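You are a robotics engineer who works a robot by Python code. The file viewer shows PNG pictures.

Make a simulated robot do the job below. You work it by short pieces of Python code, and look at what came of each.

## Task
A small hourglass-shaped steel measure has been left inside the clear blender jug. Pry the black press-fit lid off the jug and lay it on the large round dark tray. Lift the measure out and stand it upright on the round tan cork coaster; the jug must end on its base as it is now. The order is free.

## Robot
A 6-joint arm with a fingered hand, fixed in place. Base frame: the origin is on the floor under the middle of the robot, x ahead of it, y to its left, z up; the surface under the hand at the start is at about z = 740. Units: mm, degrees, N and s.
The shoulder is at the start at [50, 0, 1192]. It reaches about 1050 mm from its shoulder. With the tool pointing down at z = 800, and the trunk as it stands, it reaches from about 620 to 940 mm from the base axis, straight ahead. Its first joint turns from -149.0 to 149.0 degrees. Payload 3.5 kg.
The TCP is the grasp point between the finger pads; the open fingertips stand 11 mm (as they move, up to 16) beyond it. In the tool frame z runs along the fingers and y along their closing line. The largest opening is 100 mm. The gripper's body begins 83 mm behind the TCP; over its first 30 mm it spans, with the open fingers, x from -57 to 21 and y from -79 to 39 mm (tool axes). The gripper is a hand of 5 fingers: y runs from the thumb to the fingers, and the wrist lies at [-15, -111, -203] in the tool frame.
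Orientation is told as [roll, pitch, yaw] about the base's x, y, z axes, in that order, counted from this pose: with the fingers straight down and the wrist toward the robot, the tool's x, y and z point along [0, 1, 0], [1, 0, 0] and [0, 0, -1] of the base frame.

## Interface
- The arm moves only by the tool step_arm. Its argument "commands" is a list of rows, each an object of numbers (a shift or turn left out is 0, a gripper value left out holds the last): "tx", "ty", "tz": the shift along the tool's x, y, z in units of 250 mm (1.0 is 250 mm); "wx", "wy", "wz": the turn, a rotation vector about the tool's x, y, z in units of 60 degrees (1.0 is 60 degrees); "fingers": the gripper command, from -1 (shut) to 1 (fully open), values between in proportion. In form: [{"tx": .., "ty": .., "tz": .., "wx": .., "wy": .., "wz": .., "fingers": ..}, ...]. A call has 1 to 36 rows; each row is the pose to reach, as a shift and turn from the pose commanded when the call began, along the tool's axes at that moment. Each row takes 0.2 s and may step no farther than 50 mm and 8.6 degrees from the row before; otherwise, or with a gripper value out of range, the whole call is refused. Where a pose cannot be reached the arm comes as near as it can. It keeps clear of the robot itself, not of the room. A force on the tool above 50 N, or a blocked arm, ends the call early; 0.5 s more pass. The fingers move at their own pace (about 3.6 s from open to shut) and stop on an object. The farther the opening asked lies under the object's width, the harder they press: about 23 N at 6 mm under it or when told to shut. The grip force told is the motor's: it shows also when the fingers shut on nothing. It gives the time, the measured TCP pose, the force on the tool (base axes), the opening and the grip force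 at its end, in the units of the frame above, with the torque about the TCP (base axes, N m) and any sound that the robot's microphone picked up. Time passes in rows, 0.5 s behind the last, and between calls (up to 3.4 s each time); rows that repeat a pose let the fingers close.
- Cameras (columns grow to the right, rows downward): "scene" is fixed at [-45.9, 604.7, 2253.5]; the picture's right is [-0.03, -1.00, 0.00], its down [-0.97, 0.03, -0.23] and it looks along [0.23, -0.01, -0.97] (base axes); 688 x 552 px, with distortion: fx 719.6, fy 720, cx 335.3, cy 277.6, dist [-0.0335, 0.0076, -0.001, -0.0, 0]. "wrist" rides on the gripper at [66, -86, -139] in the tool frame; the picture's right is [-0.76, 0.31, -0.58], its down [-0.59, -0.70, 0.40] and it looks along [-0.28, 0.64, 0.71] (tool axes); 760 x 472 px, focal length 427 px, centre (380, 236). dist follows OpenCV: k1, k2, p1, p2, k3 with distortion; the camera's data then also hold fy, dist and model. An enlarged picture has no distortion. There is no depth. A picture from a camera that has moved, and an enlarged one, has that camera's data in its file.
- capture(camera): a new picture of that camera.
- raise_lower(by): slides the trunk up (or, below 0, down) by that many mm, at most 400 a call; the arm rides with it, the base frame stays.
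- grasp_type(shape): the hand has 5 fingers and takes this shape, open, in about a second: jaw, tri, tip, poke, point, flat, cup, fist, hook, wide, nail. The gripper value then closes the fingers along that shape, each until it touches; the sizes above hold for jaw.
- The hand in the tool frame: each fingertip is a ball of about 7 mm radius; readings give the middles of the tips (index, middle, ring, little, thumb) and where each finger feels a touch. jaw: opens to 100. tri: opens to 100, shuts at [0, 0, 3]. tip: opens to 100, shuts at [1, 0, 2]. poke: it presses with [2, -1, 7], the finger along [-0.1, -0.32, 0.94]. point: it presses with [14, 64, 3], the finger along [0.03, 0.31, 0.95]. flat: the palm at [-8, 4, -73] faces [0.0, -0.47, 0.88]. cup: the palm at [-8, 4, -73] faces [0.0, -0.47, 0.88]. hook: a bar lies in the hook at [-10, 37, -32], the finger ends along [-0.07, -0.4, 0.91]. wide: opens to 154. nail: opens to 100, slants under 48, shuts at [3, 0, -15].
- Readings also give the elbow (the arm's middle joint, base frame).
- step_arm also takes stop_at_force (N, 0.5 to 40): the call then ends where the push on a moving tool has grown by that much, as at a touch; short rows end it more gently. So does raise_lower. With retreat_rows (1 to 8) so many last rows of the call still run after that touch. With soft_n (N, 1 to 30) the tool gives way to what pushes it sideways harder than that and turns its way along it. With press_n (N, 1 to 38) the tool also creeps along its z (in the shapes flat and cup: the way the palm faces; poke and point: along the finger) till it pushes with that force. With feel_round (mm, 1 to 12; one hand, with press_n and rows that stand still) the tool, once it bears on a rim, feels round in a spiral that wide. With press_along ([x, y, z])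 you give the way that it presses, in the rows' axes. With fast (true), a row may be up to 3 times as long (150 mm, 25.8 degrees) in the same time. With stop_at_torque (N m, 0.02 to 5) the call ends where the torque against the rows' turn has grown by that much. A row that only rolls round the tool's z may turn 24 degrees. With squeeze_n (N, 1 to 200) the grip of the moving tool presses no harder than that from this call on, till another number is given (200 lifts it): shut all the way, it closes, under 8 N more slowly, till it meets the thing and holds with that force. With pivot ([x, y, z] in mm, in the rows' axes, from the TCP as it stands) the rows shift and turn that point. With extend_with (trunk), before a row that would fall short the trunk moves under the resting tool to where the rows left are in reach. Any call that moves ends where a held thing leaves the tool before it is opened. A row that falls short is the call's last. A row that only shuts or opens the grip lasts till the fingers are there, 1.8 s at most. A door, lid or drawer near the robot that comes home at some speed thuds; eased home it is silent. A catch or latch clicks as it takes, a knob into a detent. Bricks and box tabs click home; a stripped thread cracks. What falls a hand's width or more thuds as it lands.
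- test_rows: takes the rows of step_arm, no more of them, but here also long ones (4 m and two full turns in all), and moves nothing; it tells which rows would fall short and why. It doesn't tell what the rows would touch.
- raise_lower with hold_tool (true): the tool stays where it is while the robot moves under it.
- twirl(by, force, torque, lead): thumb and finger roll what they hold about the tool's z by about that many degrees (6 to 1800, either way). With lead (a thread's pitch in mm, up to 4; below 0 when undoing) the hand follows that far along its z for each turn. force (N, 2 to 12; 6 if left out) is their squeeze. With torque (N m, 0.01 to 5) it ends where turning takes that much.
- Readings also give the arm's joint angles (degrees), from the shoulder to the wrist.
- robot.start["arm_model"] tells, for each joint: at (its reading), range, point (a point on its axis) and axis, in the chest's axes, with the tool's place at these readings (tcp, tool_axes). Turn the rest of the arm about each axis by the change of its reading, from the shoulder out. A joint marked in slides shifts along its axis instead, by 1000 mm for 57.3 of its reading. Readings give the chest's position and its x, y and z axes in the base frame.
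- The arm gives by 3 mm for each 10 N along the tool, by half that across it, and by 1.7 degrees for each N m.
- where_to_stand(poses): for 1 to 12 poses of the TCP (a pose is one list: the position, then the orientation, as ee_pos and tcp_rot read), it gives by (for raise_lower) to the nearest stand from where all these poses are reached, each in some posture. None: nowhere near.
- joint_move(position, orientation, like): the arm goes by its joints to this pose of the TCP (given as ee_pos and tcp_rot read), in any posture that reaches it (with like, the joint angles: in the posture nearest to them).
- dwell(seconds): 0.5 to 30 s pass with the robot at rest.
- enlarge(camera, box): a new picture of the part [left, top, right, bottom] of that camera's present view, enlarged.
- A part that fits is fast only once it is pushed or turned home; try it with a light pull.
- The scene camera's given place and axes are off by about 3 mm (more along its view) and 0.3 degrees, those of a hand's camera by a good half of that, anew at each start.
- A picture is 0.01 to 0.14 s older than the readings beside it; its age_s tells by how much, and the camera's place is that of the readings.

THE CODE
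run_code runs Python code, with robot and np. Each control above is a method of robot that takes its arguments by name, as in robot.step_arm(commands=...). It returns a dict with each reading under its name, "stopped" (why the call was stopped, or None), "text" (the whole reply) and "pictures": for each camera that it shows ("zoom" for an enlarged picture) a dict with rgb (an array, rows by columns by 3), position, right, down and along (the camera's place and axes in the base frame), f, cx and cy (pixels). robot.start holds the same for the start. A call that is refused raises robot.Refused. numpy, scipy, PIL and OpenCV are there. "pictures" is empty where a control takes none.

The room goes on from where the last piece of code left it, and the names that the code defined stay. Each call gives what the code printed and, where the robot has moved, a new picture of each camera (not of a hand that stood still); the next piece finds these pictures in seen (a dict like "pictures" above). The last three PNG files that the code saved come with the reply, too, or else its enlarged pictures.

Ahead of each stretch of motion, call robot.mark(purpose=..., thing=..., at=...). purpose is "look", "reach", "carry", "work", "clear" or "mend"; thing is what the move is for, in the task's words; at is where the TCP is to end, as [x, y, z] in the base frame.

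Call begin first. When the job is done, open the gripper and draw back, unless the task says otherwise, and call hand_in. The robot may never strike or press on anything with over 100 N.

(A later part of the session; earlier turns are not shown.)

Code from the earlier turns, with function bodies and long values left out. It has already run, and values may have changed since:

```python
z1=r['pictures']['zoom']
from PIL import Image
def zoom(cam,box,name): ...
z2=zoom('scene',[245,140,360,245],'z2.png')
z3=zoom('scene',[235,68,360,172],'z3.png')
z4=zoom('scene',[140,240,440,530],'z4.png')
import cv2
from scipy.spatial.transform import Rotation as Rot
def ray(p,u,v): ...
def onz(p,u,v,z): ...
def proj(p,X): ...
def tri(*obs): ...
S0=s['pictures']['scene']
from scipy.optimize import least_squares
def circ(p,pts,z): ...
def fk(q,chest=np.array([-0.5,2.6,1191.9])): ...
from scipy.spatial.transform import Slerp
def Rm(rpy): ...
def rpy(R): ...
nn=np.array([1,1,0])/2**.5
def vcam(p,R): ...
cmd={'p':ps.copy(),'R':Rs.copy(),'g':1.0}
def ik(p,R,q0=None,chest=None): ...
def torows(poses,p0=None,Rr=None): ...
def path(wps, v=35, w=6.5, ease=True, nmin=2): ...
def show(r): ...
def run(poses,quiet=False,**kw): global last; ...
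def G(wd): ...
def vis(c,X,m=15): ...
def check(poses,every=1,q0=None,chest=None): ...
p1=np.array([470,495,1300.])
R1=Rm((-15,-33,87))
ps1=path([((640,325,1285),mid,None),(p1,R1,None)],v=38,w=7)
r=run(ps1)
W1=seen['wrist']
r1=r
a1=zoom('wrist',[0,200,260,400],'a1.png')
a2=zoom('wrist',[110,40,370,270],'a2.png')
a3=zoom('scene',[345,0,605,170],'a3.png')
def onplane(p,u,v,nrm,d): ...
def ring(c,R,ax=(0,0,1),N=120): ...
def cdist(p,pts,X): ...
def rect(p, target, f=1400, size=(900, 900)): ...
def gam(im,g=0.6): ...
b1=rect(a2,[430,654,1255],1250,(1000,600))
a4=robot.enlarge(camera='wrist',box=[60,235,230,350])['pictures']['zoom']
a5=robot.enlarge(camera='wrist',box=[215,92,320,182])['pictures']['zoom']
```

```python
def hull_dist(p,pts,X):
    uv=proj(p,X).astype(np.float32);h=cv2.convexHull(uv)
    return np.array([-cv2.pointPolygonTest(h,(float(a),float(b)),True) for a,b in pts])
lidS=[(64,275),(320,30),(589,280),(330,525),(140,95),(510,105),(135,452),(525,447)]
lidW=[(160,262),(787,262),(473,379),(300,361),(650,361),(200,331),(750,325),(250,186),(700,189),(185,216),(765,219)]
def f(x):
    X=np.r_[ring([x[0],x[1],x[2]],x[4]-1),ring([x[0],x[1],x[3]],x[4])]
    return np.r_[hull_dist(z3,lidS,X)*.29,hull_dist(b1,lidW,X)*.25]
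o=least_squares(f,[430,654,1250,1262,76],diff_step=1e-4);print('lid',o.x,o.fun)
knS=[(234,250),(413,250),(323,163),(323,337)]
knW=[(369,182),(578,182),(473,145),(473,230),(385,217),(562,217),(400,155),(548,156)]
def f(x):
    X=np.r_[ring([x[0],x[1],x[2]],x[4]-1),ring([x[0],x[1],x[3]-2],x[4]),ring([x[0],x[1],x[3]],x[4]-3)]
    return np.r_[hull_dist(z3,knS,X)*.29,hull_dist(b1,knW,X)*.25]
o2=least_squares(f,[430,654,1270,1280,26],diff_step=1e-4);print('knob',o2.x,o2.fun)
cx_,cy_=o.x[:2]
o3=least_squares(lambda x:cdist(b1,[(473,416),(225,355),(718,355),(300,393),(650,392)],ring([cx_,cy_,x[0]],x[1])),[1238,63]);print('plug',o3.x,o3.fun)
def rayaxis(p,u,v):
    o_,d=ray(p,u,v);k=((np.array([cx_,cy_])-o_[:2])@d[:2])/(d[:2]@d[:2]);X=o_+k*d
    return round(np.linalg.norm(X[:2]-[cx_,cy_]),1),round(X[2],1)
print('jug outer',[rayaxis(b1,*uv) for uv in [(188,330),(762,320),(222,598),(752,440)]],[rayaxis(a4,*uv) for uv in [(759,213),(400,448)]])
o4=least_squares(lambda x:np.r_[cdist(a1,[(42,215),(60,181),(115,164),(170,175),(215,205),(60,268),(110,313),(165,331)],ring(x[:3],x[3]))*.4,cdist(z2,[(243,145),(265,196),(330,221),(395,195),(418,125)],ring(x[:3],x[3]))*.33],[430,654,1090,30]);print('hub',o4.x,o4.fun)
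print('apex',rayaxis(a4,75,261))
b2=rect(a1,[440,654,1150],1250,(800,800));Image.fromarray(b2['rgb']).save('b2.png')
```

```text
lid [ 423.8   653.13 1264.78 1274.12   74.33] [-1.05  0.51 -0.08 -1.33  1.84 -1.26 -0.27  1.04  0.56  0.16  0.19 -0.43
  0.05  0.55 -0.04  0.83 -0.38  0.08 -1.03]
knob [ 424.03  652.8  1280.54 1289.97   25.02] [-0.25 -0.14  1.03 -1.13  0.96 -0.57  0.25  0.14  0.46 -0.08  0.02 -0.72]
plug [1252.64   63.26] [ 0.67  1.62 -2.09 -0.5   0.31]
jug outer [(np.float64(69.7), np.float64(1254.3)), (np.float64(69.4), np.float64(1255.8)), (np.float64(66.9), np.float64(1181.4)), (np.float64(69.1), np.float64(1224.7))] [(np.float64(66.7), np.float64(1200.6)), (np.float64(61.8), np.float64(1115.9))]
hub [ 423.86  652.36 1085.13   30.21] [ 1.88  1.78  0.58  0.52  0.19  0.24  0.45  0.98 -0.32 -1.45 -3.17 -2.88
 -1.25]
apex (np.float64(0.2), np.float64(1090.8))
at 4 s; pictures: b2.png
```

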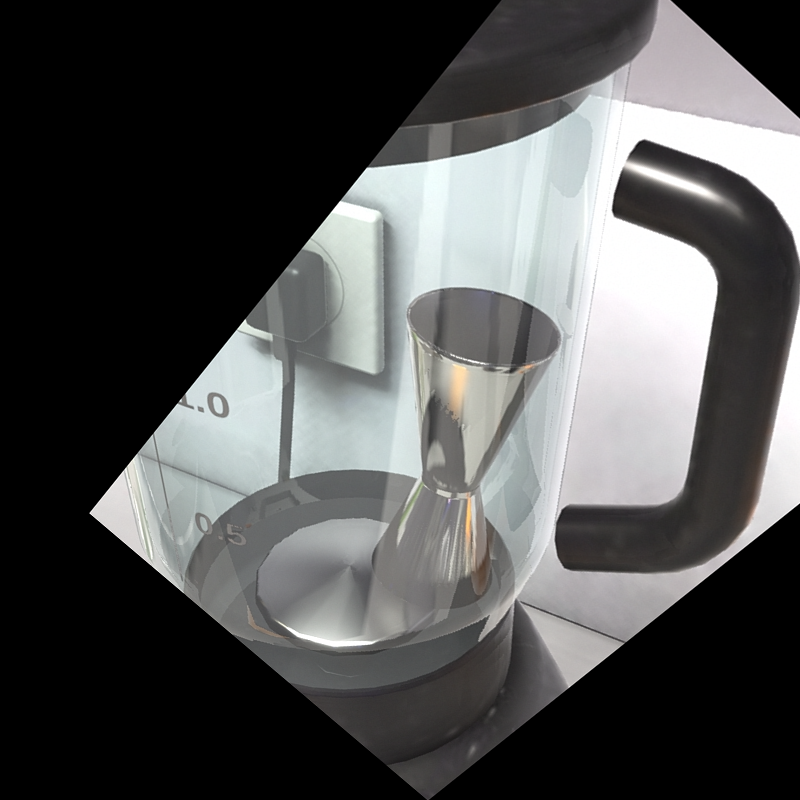

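```python
J=np.array([424.,653.,0])
p2=J+[0,0,1314];R2=Rm((0,0,62))
robot.mark(purpose='reach',thing='black press-fit lid',at=p2.tolist())
r=robot.grasp_type(shape='tri');last=r;show(r)
mid=Slerp([0,1],Rot.from_matrix([R1,R2]))(0.55).as_matrix()
ps2=path([((447,578,1326),mid,G(64)),(p2,R2,G(64))],v=26,w=6)
check(ps2,1)
ft=np.array(r['fingertips'])
for p,R,g in ps2:
    T=p+ft@R.T;print(np.round(np.linalg.norm(T[:,:2]-J[:2],axis=1)),np.round(T[:,2]-7))
r=run(ps2)
```

```text
{'stopped': None, 'clock': 4.4, 'ee_pos': [470.7, 495.3, 1301.7], 'tcp_rot': [-15.1, -33.0, 87.1], 'ft_force': [-0.2, -0.7, 0.0], 'wrist_torque': [-0.01, 0.04, -0.02], 'gripper_width': 99.7, 'grip_force': 0.1, 'shape': 'tri', 'fingertips': [[7.2, 55.5, 0.8], [-8.8, 56.7, 3.9], [-23.8, -16.4, -35.3], [-35.0, -14.1, -42.2], [-0.4, -58.1, 2.4]], 'joint angles': [-38.1, 114.5, 0.0, 2.4, 42.7, -55.9, -53.8], 'trunk travel left (down, up)': [-687.0, 23.0], 'chest position': [-1.1, 1.2, 1191.3]}
0 [ 468.  502. 1304.] [-14. -32.  85.] [-39.7 115.2   0.    2.8  39.1 -56.2 -50. ]
1 [ 464.  517. 1312.] [-11. -29.  82.] [-42.1 116.5   0.    3.8  32.8 -58.  -43. ]
2 [ 459.  538. 1320.] [ -9. -24.  78.] [-45.4 117.9   0.    5.3  25.  -61.1 -34.2]
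3 [ 452.  559. 1325.] [ -6. -20.  75.] [-48.5 118.6   0.    6.9  18.5 -64.6 -26.6]
4 [ 446.  581. 1326.] [ -4. -15.  71.] [-51.3 118.7   0.    8.5  13.1 -68.3 -19.9]
5 [ 439.  604. 1325.] [ -3. -10.  68.] [-53.9 118.5   0.   10.2   8.6 -72.1 -13.9]
6 [ 432.  627. 1321.] [-1. -5. 65.] [-56.3 117.9   0.   11.9   5.  -75.9  -8.5]
7 [ 427.  645. 1317.] [-0. -2. 63.] [-57.8 117.2   0.   13.1   2.9 -78.6  -4.9]
8 [ 424.  653. 1314.] [ 0.  0. 62.] [-58.5 116.8   0.   13.8   2.1 -79.9  -3.2]
[110. 118. 195. 201. 203.] [1324. 1325. 1323. 1332. 1265.]
[ 95. 104. 179. 185. 189.] [1329. 1330. 1331. 1340. 1275.]
[ 74.  85. 156. 162. 168.] [1334. 1334. 1341. 1350. 1287.]
[ 54.  68. 132. 139. 147.] [1335. 1334. 1348. 1356. 1296.]
[ 38.  53. 108. 115. 125.] [1332. 1330. 1351. 1359. 1302.]
[ 30.  45.  83.  90. 102.] [1326. 1324. 1351. 1358. 1305.]
[37. 46. 57. 65. 80.] [1318. 1316. 1348. 1356. 1306.]
[49. 53. 38. 46. 65.] [1311. 1308. 1345. 1352. 1306.]
[56. 57. 29. 38. 58.] [1306. 1303. 1342. 1349. 1305.]
{'stopped': None, 'clock': 7.2, 'ee_pos': [424.7, 653.4, 1316.5], 'tcp_rot': [0.1, 0.4, 61.8], 'ft_force': [0.3, -0.4, -0.5], 'wrist_torque': [-0.02, 0.02, -0.02], 'gripper_width': 64.5, 'grip_force': 0.1, 'shape': 'tri', 'fingertips': [[7.7, 38.9, 3.0], [-9.6, 39.3, 4.1], [-23.3, -16.4, -40.4], [-33.4, -15.5, -49.6], [0.2, -40.2, 2.8]], 'joint angles': [-58.2, 117.1, 0.0, 13.8, 2.3, -80.4, -3.2], "joints allow a turn about the tool's z of": [90.0, -50.0], 'trunk travel left (down, up)': [-687.0, 23.0], 'chest position': [-1.5, 2.0, 1191.2]}
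at 7 s; pictures: scene, wrist
```

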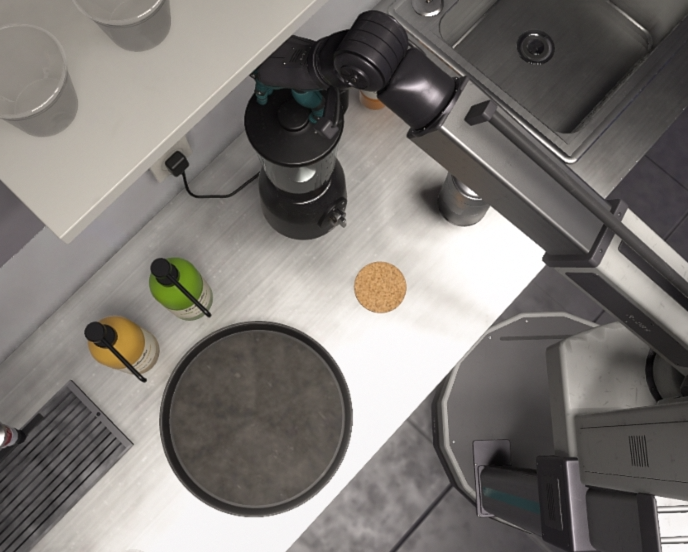

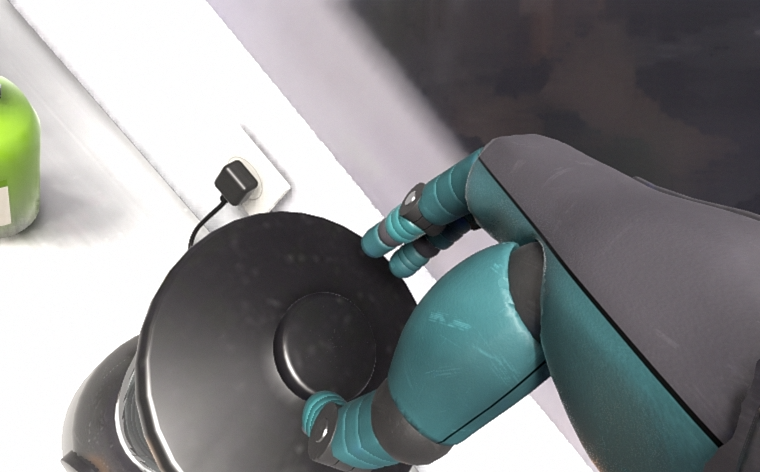

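```python
W2=seen['wrist'];r2=r
def draw(p,curves,name,g=1.0,col=(255,0,0)):
    im=gam(p['rgb'],g).copy()
    for X in curves:
        uv=proj(p,X)
        for q in uv: 
            if np.all(np.abs(q)<5000): cv2.circle(im,(int(round(q[0])),int(round(q[1]))),1,col,-1)
    Image.fromarray(im).save(name)
def tips(r): return np.array(r['ee_pos'])+np.array(r['fingertips'])@Rm(r['tcp_rot']).T
def balls(p,r,idx=(0,1,4)): return [ring(T,7,T-np.array(p['position']),24) for T in tips(r)[list(idx)]]
c1=robot.enlarge(camera='wrist',box=[120,200,460,470])['pictures']['zoom']
c2=robot.enlarge(camera='scene',box=[225,0,445,180])['pictures']['zoom']
M=[ring(J+[0,0,1274],74.3),ring(J+[0,0,1288],25,N=50),ring(J+[0,0,1280.5],24,N=30)]
draw(c1,M+balls(c1,r),'c1.png',.6);draw(c2,balls(c2,r),'c2.png',.6)
```

```text
at 7 s; pictures: c1.png, c2.png
```

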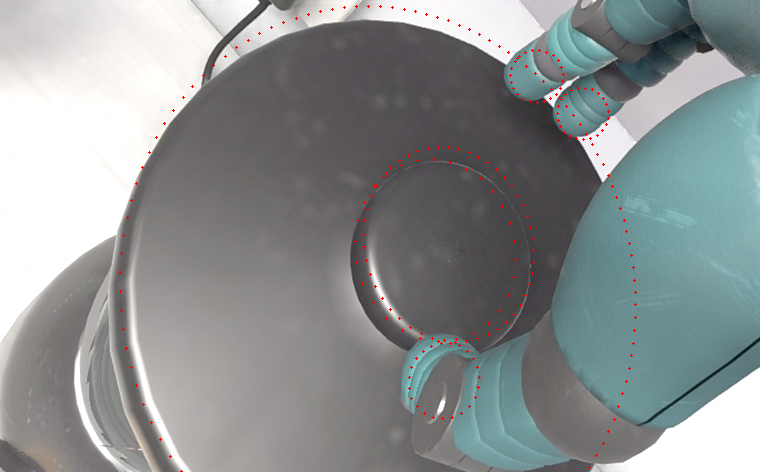

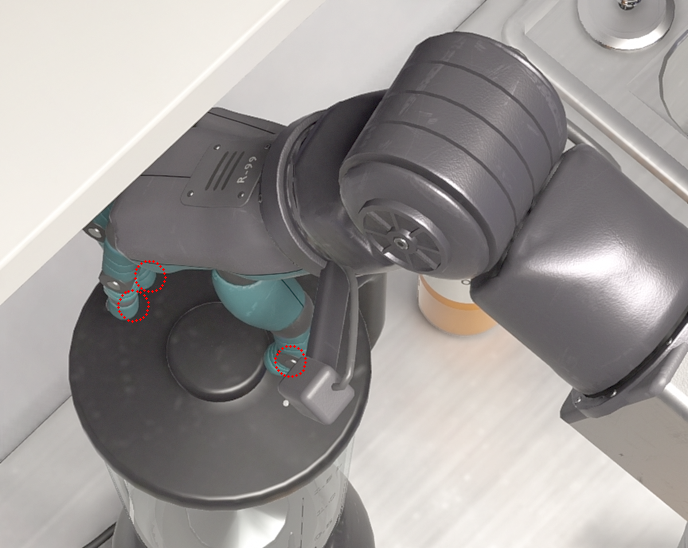

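```python
lid2=[(365,20),(280,35),(205,82),(150,152),(118,230),(109,320),(122,400),(152,468),(450,35),(500,63),(598,178)]
kn2=[(440,160),(385,182),(351,255),(365,315),(400,347),(531,255),(512,195),(515,322)]
def f(x):
    off=np.array([x[8],x[9],0])
    L=np.r_[ring([x[0],x[1],x[2]],x[4]-1),ring([x[0],x[1],x[3]],x[4])]
    K=np.r_[ring([x[0],x[1],x[5]],x[7]-1),ring([x[0],x[1],x[6]-2],x[7]),ring([x[0],x[1],x[6]],x[7]-3)]
    return np.r_[hull_dist(z3,lidS,L+off)*.1,hull_dist(b1,lidW,L)*.25,hull_dist(c1,lid2,L)*.27,hull_dist(z3,knS,K+off)*.1,hull_dist(b1,knW,K)*.25,hull_dist(c1,kn2,K)*.27]
def lsq(f,x0,h=0.1):
    def jac(x):
        hh=np.broadcast_to(h,len(x))
        return np.array([(f(x+np.eye(len(x))[i]*hh[i])-f(x-np.eye(len(x))[i]*hh[i]))/(2*hh[i]) for i in range(len(x))]).T
    return least_squares(f,np.array(x0,float),jac=jac)
o=lsq(f,[424,650,1264,1274,74,1280,1290,25,0,4]);print(o.x,o.fun)
T=tips(r2)
for i,uv in [(0,(122,305)),(1,(141,276)),(4,(281,361))]: print(onz(c2,*uv,T[i,2])-T[i])
print(Rm(r2['tcp_rot']).T@(np.array([o.x[0],o.x[1],o.x[6]])-r2['ee_pos']))
```

```text
[ 422.27  648.68 1266.43 1274.64   73.72 1281.71 1290.98   24.91    1.78
    4.29] [-0.11  0.2   0.14  0.06  0.73 -0.39  0.35  0.75 -0.85  0.09  0.17 -0.65
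  0.16 -0.05  0.09  1.2   0.27  0.13 -0.37 -0.47 -0.07 -0.06 -0.1   0.41
  0.31  0.32  0.31 -0.28 -0.79 -0.84 -0.13  0.07  0.21 -0.17 -0.25  0.08
  0.15  0.12 -0.06  0.23 -0.35 -0.59  0.18  0.17 -0.28  0.07 -0.47  0.09
  1.36 -0.4 ]
[0.3  5.21 0.  ]
[0.15 4.11 0.  ]
[0.13 4.22 0.  ]
[-0.13 -5.13 25.56]
at 7 s; pictures: none, as the robot has not moved
```

```python
J=np.array([422.5,648.7,0]);SOFF=np.array([0.8,4.4,0])
def off(): return cmd['p']-np.array(last['ee_pos'])
d=off();print(d)
robot.mark(purpose='reach',thing='black press-fit lid',at=(J+[0,0,1291]).tolist())
zs=[1312,1307,1302,1298,1295.5,1294,1292.8,1291.8,1290.8,1289.8,1288.8,1287.8,1286.8]
poses=[]
for i,z in enumerate(zs):
    k=min(1,(i+1)/2);xy=np.array(last['ee_pos'])*(1-k)+J*k;xy[2]=z
    poses.append((xy+d,R2,None))
r=run(poses,stop_at_force=2.5)
```

```text
[-0.7 -0.4 -2.5]
{'stopped': "stopped in row 12: the force on the tool changed by as much as was asked; the commanded pose now lies on the row's line, as far along as the tool got", 'clock': 10.2, 'ee_pos': [423.4, 647.4, 1289.4], 'tcp_rot': [0.0, 0.4, 61.8], 'ft_force': [0.3, 0.6, 2.0], 'wrist_torque': [-0.04, -0.01, -0.01], 'gripper_width': 65.2, 'grip_force': 0.0, 'shape': 'tri', 'fingertips': [[7.7, 38.9, 3.0], [-9.6, 39.3, 4.1], [-23.3, -16.4, -40.4], [-33.4, -15.5, -49.6], [0.2, -40.2, 2.8]], 'touch': [None, [-12.1, 41.9, 11.6], None, None, [3.6, -42.8, 12.4]], 'joint angles': [-58.1, 115.3, 0.0, 12.9, 2.4, -78.7, -3.4], "joints allow a turn about the tool's z of": [90.0, -50.0], 'trunk travel left (down, up)': [-687.0, 23.0], 'chest position': [-1.6, 1.9, 1191.2], 'stopped in row 12': "the force on the tool changed by as much as was asked; the commanded pose now lies on the row's line, as far along as the tool got"}
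at 10 s; pictures: scene, wrist
```

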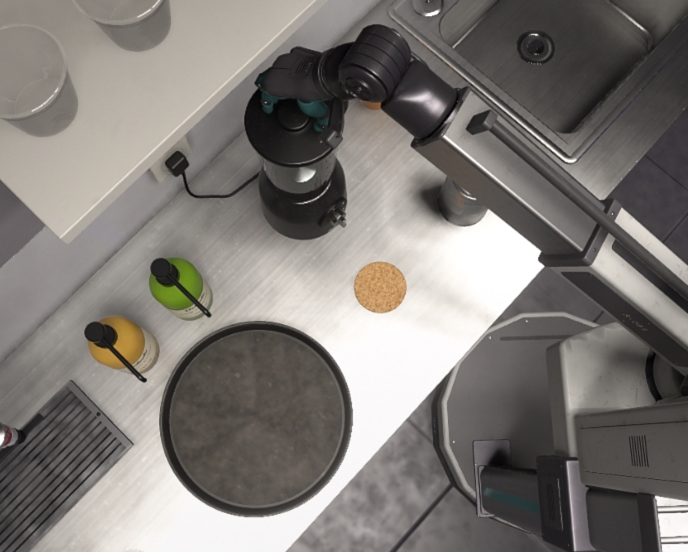

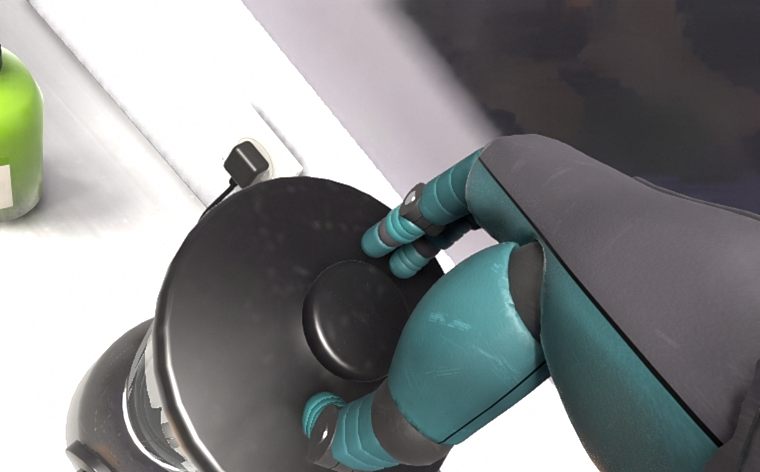

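```python
p=cmd['p']+[0,0,0.5]
r=run([(p,cmd['R'],-1)]*6)
c3=robot.enlarge(camera='wrist',box=[250,200,470,470])['pictures']['zoom'];Image.fromarray(gam(c3['rgb'])).save('c3.png')
```

```text
{'stopped': None, 'clock': 13.1, 'ee_pos': [423.3, 647.8, 1290.2], 'tcp_rot': [0.1, 0.4, 61.8], 'ft_force': [-0.3, 0.4, -0.1], 'mean force': [-0.07, 0.33, 0.12], 'wrist_torque': [0.0, 0.02, 0.0], 'gripper_width': 39.8, 'grip_force': 23.6, 'shape': 'tri', 'fingertips': [[8.7, 27.1, 4.3], [-8.8, 26.4, 4.4], [-22.3, -19.9, -53.6], [-31.6, -16.8, -62.3], [0.0, -30.7, 3.2]], 'touch': [[8.9, 24.1, 4.3], [-6.4, 22.6, 4.6], None, None, [-0.2, -27.5, 3.2]], 'joint angles': [-58.1, 115.4, 0.0, 12.9, 2.4, -78.7, -3.4], "joints allow a turn about the tool's z of": [90.0, -50.0], 'trunk travel left (down, up)': [-687.0, 23.0], 'chest position': [-1.5, 2.1, 1191.2]}
at 13 s; pictures: scene, wrist, c3.png
```

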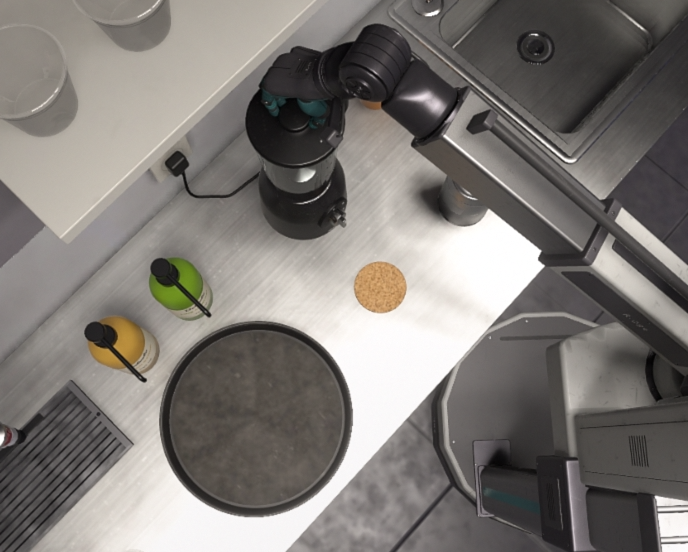

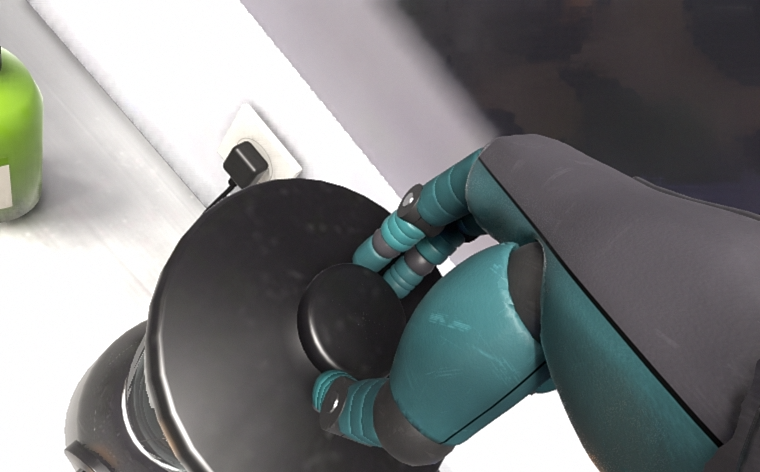

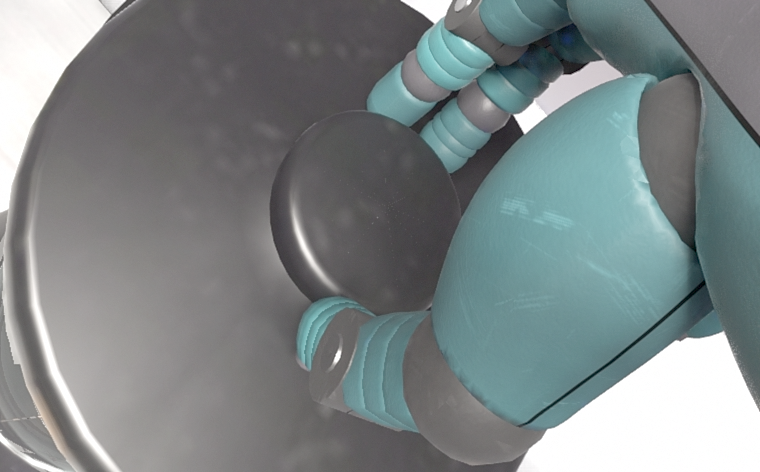

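```python
W3=seen['wrist'];r3=r
def enl(cam,box): return robot.enlarge(camera=cam,box=box)['pictures']['zoom']
def cmp(name='cmp.png'):
    n2=enl('scene',[245,140,360,245]);n3=enl('scene',[235,68,360,172])
    def ana(a,b):
        A=gam(a['rgb']).mean(2);B=gam(b['rgb']).mean(2);return np.dstack([A,B,B]).astype(np.uint8)
    Image.fromarray(np.hstack([ana(z2,n2),ana(z3,n3)])).save(name);return n2,n3
n2,n3=cmp()
```

```text
at 13 s; pictures: cmp.png
```

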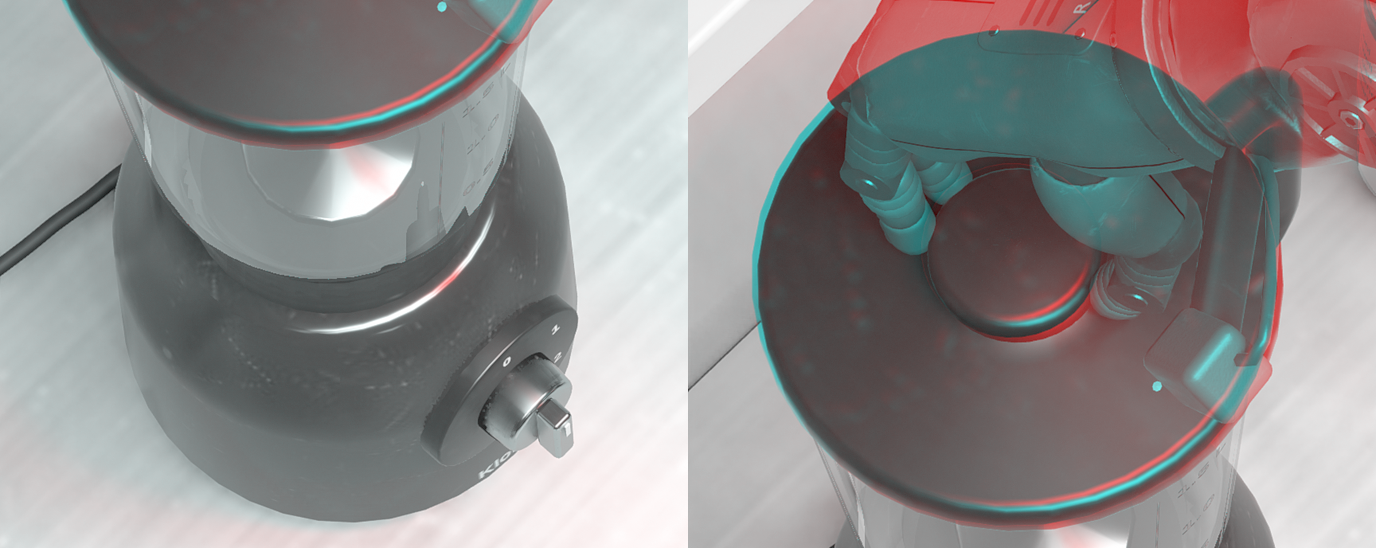

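```python
Rg=cmd['R'].copy();pg=cmd['p'].copy()
lidc=np.array(r3['ee_pos'])+Rm(r3['tcp_rot'])@np.array([1,-2,0]);lidc[2]=1265
piv=lidc+Rg[:,1]*70;piv[2]=1265
ax=Rg[:,0]
poses=[]
for a,dz in [(0.6,.3),(1.3,.6),(2.1,.9),(3,1.2),(4,1.5),(5,2)]:
    Q=Rot.from_rotvec(ax*np.radians(a)).as_matrix()
    poses.append((piv+Q@(pg-piv)+[0,0,dz],Q@Rg,-1))
print(poses[-1][0],rpy(poses[-1][1]))
robot.mark(purpose='work',thing='black press-fit lid',at=poses[-1][0].tolist())
r=run(poses,stop_at_force=25)
n2,n3=cmp()
```

```text
[ 424.55  649.54 1297.76] [ 0.   5.4 61.8]
{'stopped': None, 'clock': 14.7, 'ee_pos': [424.9, 649.8, 1298.3], 'tcp_rot': [-0.2, 5.1, 61.8], 'ft_force': [-0.2, 0.1, -0.6], 'wrist_torque': [0.03, -0.01, 0.03], 'gripper_width': 39.5, 'grip_force': 22.8, 'shape': 'tri', 'fingertips': [[8.7, 27.1, 4.3], [-8.8, 26.4, 4.4], [-22.5, -19.5, -54.7], [-30.8, -17.1, -63.0], [0.0, -30.7, 3.2]], 'touch': [[8.4, 24.6, 4.0], [-7.1, 21.5, 4.0], None, None, [0.2, -27.6, 2.9]], 'joint angles': [-58.3, 115.9, 0.0, 14.3, 1.8, -84.0, -3.2], "joints allow a turn about the tool's z of": [90.0, -50.0], 'trunk travel left (down, up)': [-687.0, 23.0], 'chest position': [-1.5, 2.1, 1191.2]}
at 15 s; pictures: scene, wrist, cmp.png
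```

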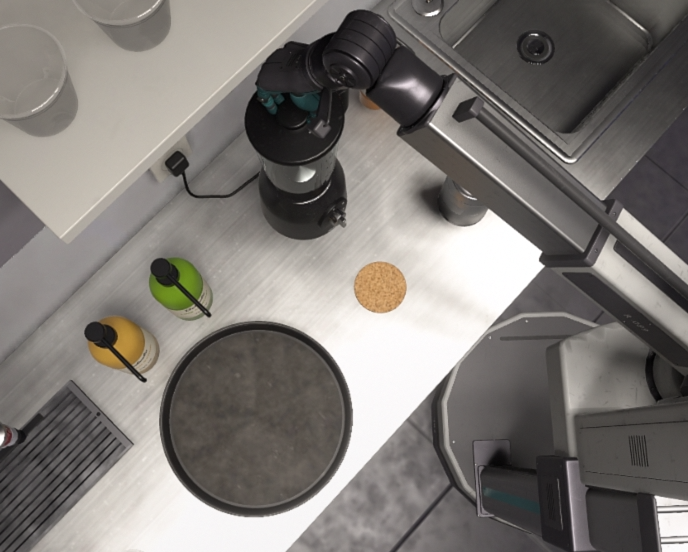

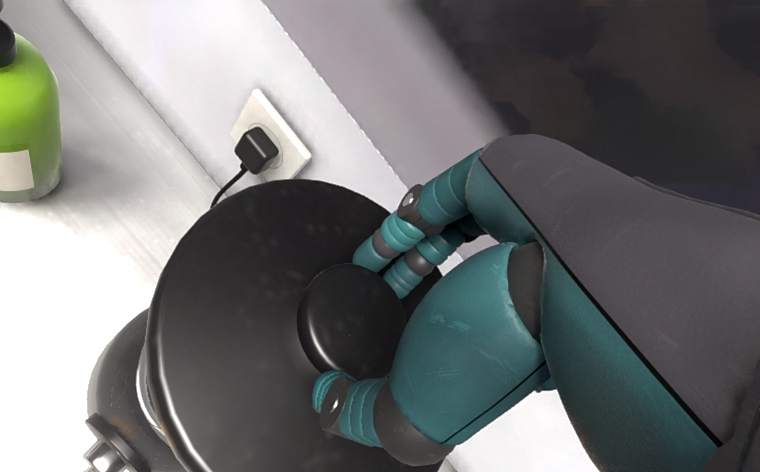

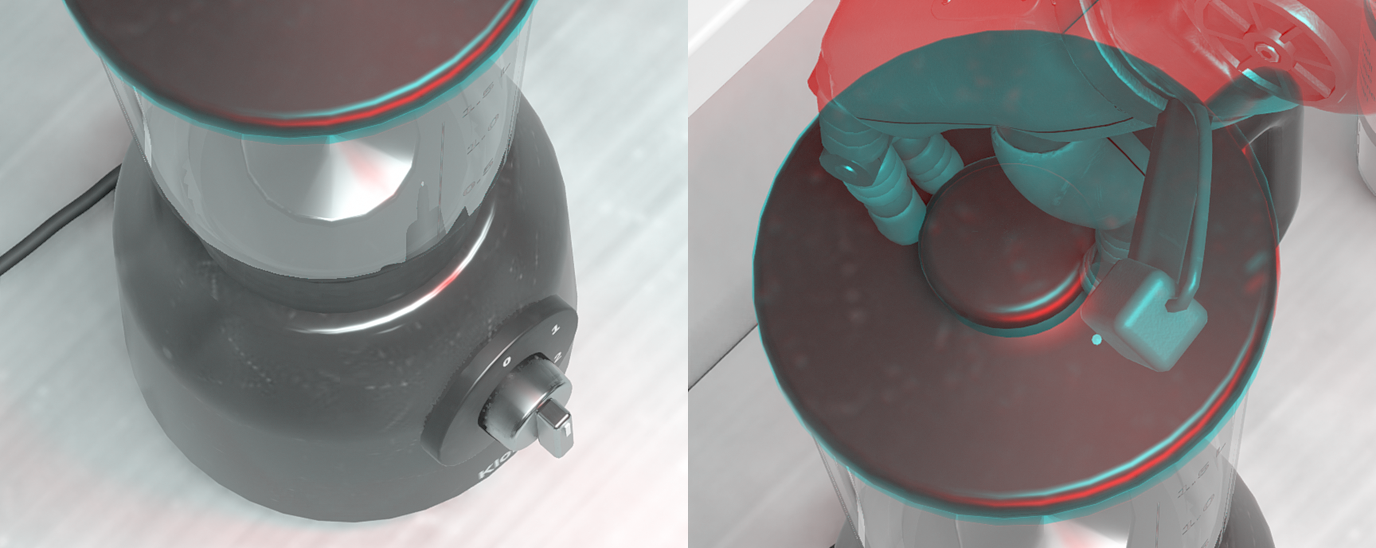

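```python
W4=seen['wrist'];r4=r
def fixS(p):
    q=dict(p);q['position']=np.array(p['position'])-SOFF;return q
S0c=fixS(S0)
for z in (900,910,920,930):
    print(z,[round(onz(W4,*uv,z)@nn) for uv in [(62,0),(130,84),(200,170)]],[round(onz(a1,*uv,z)@nn) for uv in [(265,375),(312,470),(105,20)]],[round(onz(fixS(z1),*uv,z)@nn) for uv in [(10,345),(165,207),(330,48)]])
for z in (1150,1200,1250):
    print(z,[onz(S0c,*uv,z).round() for uv in [(162,268),(208,316),(96,333),(144,379)]])
print(onz(S0c,188,296,915),onz(S0c,134,349,915))
print(circ(fixS(z4),[(99,337),(463,337),(281,151),(279,523)],935),circ(fixS(z4),[(118,337),(447,337),(283,169),(281,506)],920))
```

```text
900 [952, 949, 947] [959, 963, 956] [959, 954, 955]
910 [947, 944, 942] [950, 953, 946] [955, 950, 951]
920 [942, 939, 937] [940, 943, 937] [951, 946, 947]
930 [936, 934, 932] [930, 933, 927] [946, 941, 943]
1150 [array([ 234.,  867., 1150.]), array([ 155.,  793., 1150.]), array([ 133.,  967., 1150.]), array([  60.,  890., 1150.])]
1200 [array([ 221.,  855., 1200.]), array([ 146.,  784., 1200.]), array([ 125.,  951., 1200.]), array([  55.,  877., 1200.])]
1250 [array([ 209.,  843., 1250.]), array([ 137.,  776., 1250.]), array([ 117.,  934., 1250.]), array([  50.,  864., 1250.])]
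[237.66 872.74 915.  ] [138.96 972.3  915.  ]
[  8.44 741.29 174.77   0.35] [  7.57 741.48 159.9    0.48]
at 15 s; pictures: none, as the robot has not moved
```

```python
TR=np.array([8.,738.,0])
Rt=Rm((0,0,85))
robot.mark(purpose='carry',thing='black press-fit lid',at=(TR+[0,0,952]).tolist())
p0=cmd['p'].copy()
pre=[(p0+[0,0,6],Rm((0,4,62)),-1),(p0+[-1,-1,16],Rm((0,2,62)),-1),(p0+[-6,-3,27],Rm((0,0,62)),-1)]
sv=dict(cmd);cmd.update(p=pre[-1][0],R=pre[-1][1])
rest=path([((300,655,1325),Rm((0,0,68)),-1),((150,675,1275),Rm((0,0,76)),-1),((35,718,1150),Rm((0,0,83)),-1),(TR+[0,0,982],Rt,-1)],v=36)
cmd.update(sv)
poses=pre+rest;check(poses,2)
r=run(poses)
```

```text
0 [ 425.  650. 1304.] [ 0.  4. 62.] [-58.3 116.2   0.   14.3   2.  -83.3  -3.3]
2 [ 419.  647. 1325.] [ 0.  0. 62.] [-58.6 117.9   0.   13.6   2.  -81.   -3.1]
4 [ 381.  649. 1325.] [ 0.  0. 64.] [-61.3 118.6   0.   12.8   1.5 -81.6  -2.3]
6 [ 313.  654. 1325.] [ 0.  0. 67.] [-66.7 119.5   0.   11.6   0.3 -82.6  -0.6]
8 [ 245.  661. 1316.] [ 0.  0. 71.] [-72.5 119.6   0.   10.5  -1.  -82.7   1.4]
10 [ 179.  670. 1290.] [ 0.  0. 74.] [-78.4 117.9   0.    9.4  -2.5 -81.    3.6]
12 [ 123.  682. 1257.] [ 0.  0. 78.] [-83.6 115.1   0.    8.8  -3.7 -78.3   5.5]
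14 [  70.  701. 1209.] [ 0.  0. 81.] [-88.3 110.5   0.    8.5  -4.7 -73.9   7.3]
16 [  36.  717. 1153.] [ 0.  0. 83.] [-91.1 105.1   0.    8.4  -5.3 -68.6   8.5]
18 [  20.  728. 1092.] [ 0.  0. 84.] [-92.4  99.5   0.    8.2  -5.6 -62.9   9.2]
20 [  10.  735. 1022.] [ 0.  0. 85.] [-93.2  93.    0.    8.3  -6.  -56.5   9.9]
22 [  8. 738. 982.] [ 0.  0. 85.] [-93.3  89.4   0.    8.4  -6.3 -52.9  10.4]
{'stopped': None, 'clock': 20.4, 'ee_pos': [8.1, 736.9, 980.8], 'tcp_rot': [-0.4, -0.2, 85.1], 'ft_force': [0.3, 0.8, -0.1], 'wrist_torque': [-0.02, 0.0, 0.0], 'gripper_width': 39.1, 'grip_force': 22.8, 'shape': 'tri', 'fingertips': [[8.7, 27.1, 4.3], [-8.0, 26.0, 3.9], [-22.5, -19.5, -54.7], [-30.8, -17.1, -63.0], [2.0, -31.3, 3.2]], 'touch': [[8.3, 24.4, 4.9], [-6.2, 23.3, 3.4], None, None, [1.9, -26.6, 3.0]], 'joint angles': [-93.3, 89.4, 0.0, 8.2, -6.5, -52.6, 10.4], "joints allow a turn about the tool's z of": [10.0, -130.0], 'trunk travel left (down, up)': [-687.0, 23.0], 'chest position': [-1.3, 1.9, 1192.6]}
at 20 s; pictures: scene, wrist
```

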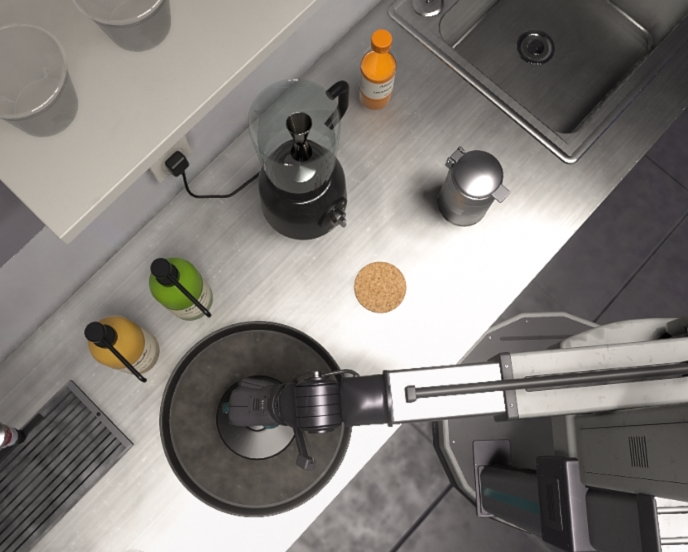

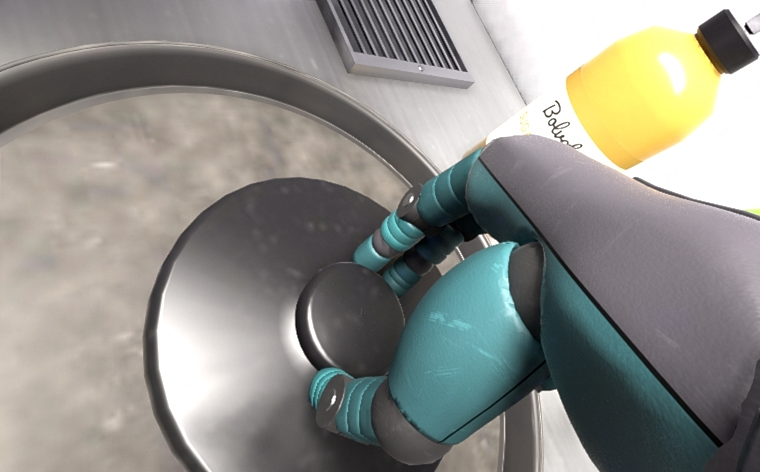

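```python
W5=seen['wrist'];r5=r
for z in (900,905,910,915,920,925):
    print(z,circ(W5,[(0,146),(80,105),(170,92),(260,103),(340,132),(395,175),(499,440)],z),circ(fixS(z4),[(121,337),(443,337),(283,172),(281,500)],z))
d1=enl('scene',[240,72,360,202]);Image.fromarray(d1['rgb']).save('d1.png')
d2=enl('scene',[265,100,335,175]);Image.fromarray(gam(d2['rgb'])).save('d2.png')
```

```text
900 [  9.59 748.15 166.89   1.06] [  9.59 744.05 158.46   0.05]
905 [  7.86 746.08 163.11   1.04] [  9.38 743.52 157.88   0.05]
910 [  6.13 744.01 159.33   1.02] [  9.17 742.99 157.29   0.05]
915 [  4.4  741.94 155.55   0.99] [  8.96 742.46 156.71   0.05]
920 [  2.68 739.88 151.78   0.97] [  8.76 741.93 156.12   0.05]
925 [  0.95 737.81 148.     0.94] [  8.55 741.4  155.53   0.05]
at 20 s; pictures: d1.png, d2.png
```

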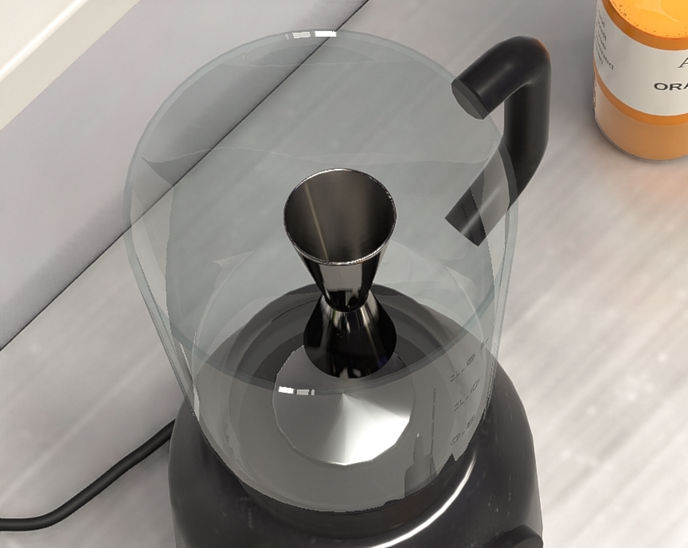

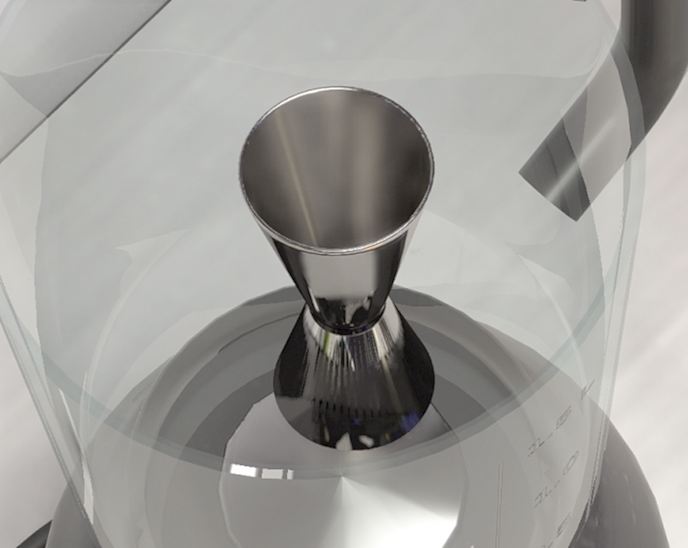

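```python
zs=[976,970,965,960,956,953.5,951.5,950,948.5,947,945.5,944,942.5,941]
r=run([(TR+[0,0,z],Rt,-1) for z in zs],stop_at_force=3)
```

```text
{'stopped': "stopped in row 10: the force on the tool changed by as much as was asked; the commanded pose now lies on the row's line, as far along as the tool got", 'clock': 23.0, 'ee_pos': [8.5, 739.7, 950.5], 'tcp_rot': [-0.2, 0.0, 85.1], 'ft_force': [-0.5, 0.2, -0.2], 'wrist_torque': [-0.09, 0.04, 0.0], 'gripper_width': 39.0, 'grip_force': 23.3, 'shape': 'tri', 'fingertips': [[8.7, 27.1, 4.3], [-8.0, 26.0, 3.9], [-22.5, -19.5, -54.7], [-30.8, -17.1, -63.0], [0.9, -31.2, 3.6]], 'touch': [[8.1, 23.7, 4.3], [-6.4, 22.5, 4.6], None, None, [1.3, -25.8, 2.9]], 'joint angles': [-93.2, 86.7, 0.0, 8.4, -6.6, -50.0, 10.7], "joints allow a turn about the tool's z of": [10.0, -130.0], 'trunk travel left (down, up)': [-687.0, 23.0], 'chest position': [-1.3, 1.8, 1192.6], 'stopped in row 10': "the force on the tool changed by as much as was asked; the commanded pose now lies on the row's line, as far along as the tool got"}
at 23 s; pictures: scene, wrist
```

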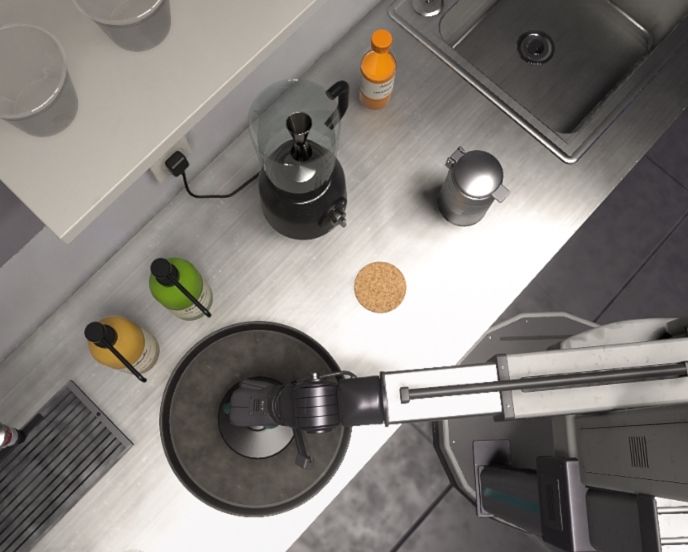

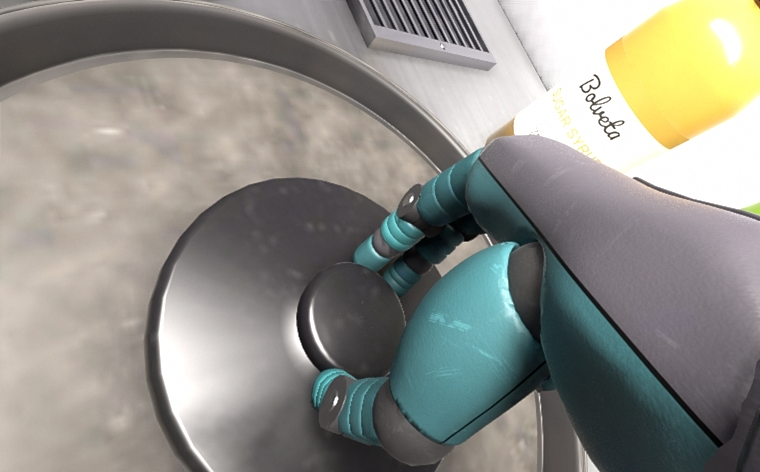

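```python
SOFF=np.array([1.2,4.4,0])
d1c=fixS(d1);d2c=fixS(d2)
topS=[(238,170),(435,168),(336,86),(336,254),(266,110),(406,110),(266,229),(406,229)]
topW=[(527,39),(497,62),(492,100),(508,160),(548,216),(590,246),(622,253),(650,240),(661,205),(648,145),(610,85),(565,49)]
botS=[(273,385),(435,385),(354,450),(295,428),(413,428)]
botW=[(88,330),(100,292),(100,385),(135,430),(175,454),(210,460)]
def axv(a,b): 
    v=np.array([np.tan(np.radians(a)),np.tan(np.radians(b)),1]);return v/np.linalg.norm(v)
def f(x):
    A=axv(x[3],x[4]);T=ring(x[:3],x[5],A);B=ring(x[:3]-A*x[6],x[7],A);Wc=x[:3]-A*x[8]
    return np.r_[cdist(d2c,topS,T)*.2,cdist(a4,topW,T)*.2,cdist(d2c,botS,B)*.2,cdist(a4,botW,B)*.2,(proj(a4,Wc)[0]-[320,280])*.2,(proj(d2c,Wc)[0]-[346,301])*.2]
o=lsq(f,[462,645,1190,8,0,22,110,20,55]);print(o.x,o.fun)
JT=o.x[:3];JA=axv(*o.x[3:5]);JR,JH,JRb,JW=o.x[5:9]
print('rel',JT-J,JT-JA*JH-J,JA)
rim=[(124,215),(320,30),(520,215),(325,392),(180,85),(462,85),(182,342),(465,342)]
for z in (1260,1265,1270):print(z,circ(d1c,rim,z),circ(d1c,[(131,215),(320,38),(512,215),(325,385)],z))
M=[ring(JT,JR,JA,40),ring(JT-JA*JH,JRb,JA,40),ring(JT-JA*JW,9,JA,20)]
draw(a4,M,'e1.png');draw(d1c,M+[ring(J+[0,0,1265],70),ring(J+[0,0,1265],66),ring(J+[0,0,1085],30)],'e2.png')
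e3=enl('scene',[200,345,400,485]);Image.fromarray(gam(e3['rgb'])).save('e3.png');r6=r
```

```text
[ 461.99  645.2  1177.17    8.93   -0.45   21.93   87.39   19.15   55.47] [ 0.09 -0.18  0.52 -0.33  0.78  0.19 -0.31 -0.31 -0.13 -0.24  0.14  0.81
  0.64  0.05 -0.59 -0.71 -0.17  0.3   0.38  0.06 -0.13  0.27 -0.59 -0.67
 -0.17  0.19  0.49  0.05 -0.04  0.03  0.16  1.39  0.95  0.3   1.62]
rel [  39.49   -3.5  1177.17] [  25.92   -2.81 1090.84] [ 0.16 -0.01  0.99]
1260 [425.93 648.02  70.21   0.74] [426.16 648.22  67.22   0.49]
1265 [423.55 647.78  69.86   0.73] [423.77 647.98  66.88   0.49]
1270 [421.17 647.54  69.5    0.73] [421.39 647.74  66.54   0.49]
at 23 s; pictures: e1.png, e2.png, e3.png
```

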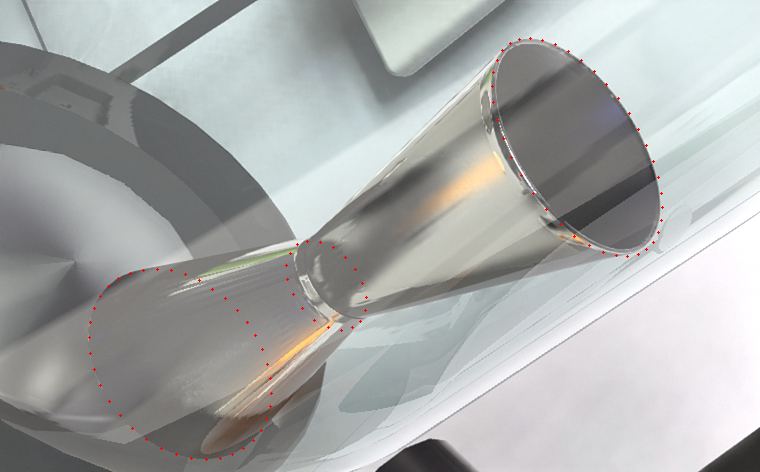

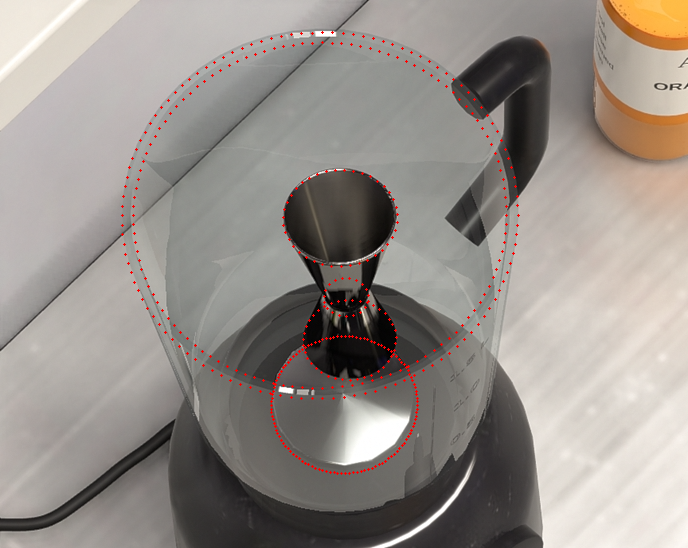

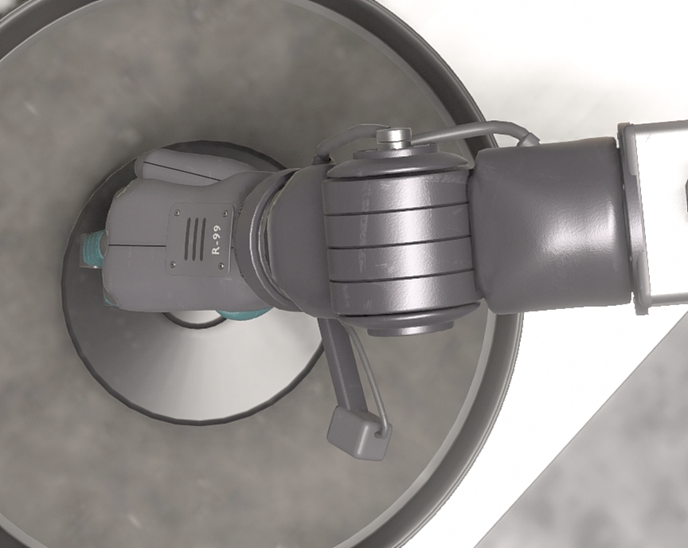

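```python
def toolcam(p,r,scene=True):
    q=fixS(p) if scene else dict(p)
    R=Rm(r['tcp_rot']);e=np.array(r['ee_pos'])
    for k in('right','down','along'): q[k]=R.T@np.array(q[k])
    q['position']=R.T@(np.array(q['position'])-e);return q
Ta3=toolcam(a3,r1);Tc2=toolcam(c2,r2);Te3=toolcam(e3,r6);TW2=toolcam(W2,r2,False);TW4=toolcam(W4,r4,False);Tn3=toolcam(n3,r4);TW1=toolcam(W1,r1,False)
for q in (Ta3,Tc2,Te3,Tn3): print(q['position'],q['position']/np.linalg.norm(q['position']))
print('idx PIP pin',tri((TW2,411,196),(Tc2,94,231)),'thumb pin',tri((TW2,321,434),(Tc2,293,363)))
# screws of the back plate
for nm,ua,uc,ue in [('idx-distal',(277,188),(188,196),(170,266)),('lit-distal',(281,141),(217,147),(170,207)),('idx-prox',(339,195),(240,205),(222,271)),('lit-prox',(346,149),(267,155),(224,209))]:
    print(nm,tri((Ta3,*ua),(Tc2,*uc),(Te3,*ue)))
print('cam box',tri((Ta3,438,366),(Tc2,316,394),(Te3,359,434)))
def up(p,box,k,name,g=.6):
    l,t,rr,b=box;q=dict(p);q['rgb']=cv2.resize(p['rgb'][t:b,l:rr],None,fx=k,fy=k,interpolation=cv2.INTER_CUBIC)
    q['f']=p['f']*k;q['cx']=(p['cx']-l+.5)*k-.5;q['cy']=(p['cy']-t+.5)*k-.5
    Image.fromarray(gam(q['rgb'],g)).save(name);return q
Ua=up(Ta3,(20,50,520,410),2,'u1.png');Uc=up(Tc2,(60,60,440,440),2.4,'u2.png');Ue=up(Te3,(60,110,420,470),2.4,'u3.png')
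```

```text
[ 307.32  583.39 -865.87] [ 0.28  0.54 -0.8 ]
[ 392.34 -276.28 -934.41] [ 0.37 -0.26 -0.89]
[   38.94  -143.64 -1303.14] [ 0.03 -0.11 -0.99]
[ 389.34 -350.52 -929.08] [ 0.37 -0.33 -0.87]
idx PIP pin (array([  0.  ,  60.63, -16.48]), [9.7, 9.7]) thumb pin (array([ -0.21, -46.19,   2.47]), [0.3, 0.3])
idx-distal (array([  -0.3 ,   -1.23, -114.79]), [1.2, 1.2, 0.5])
lit-distal (array([ -26.57,   -0.08, -112.45]), [1.3, 1.3, 2.4])
idx-prox (array([   0.31,  -27.45, -131.37]), [3.2, 2.5, 0.9])
lit-prox (array([ -25.76,  -26.84, -130.33]), [1.6, 2.8, 2.1])
cam box (array([  69.75,  -97.01, -148.65]), [1.6, 0.9, 0.9])
at 23 s; pictures: u1.png, u2.png, u3.png
```

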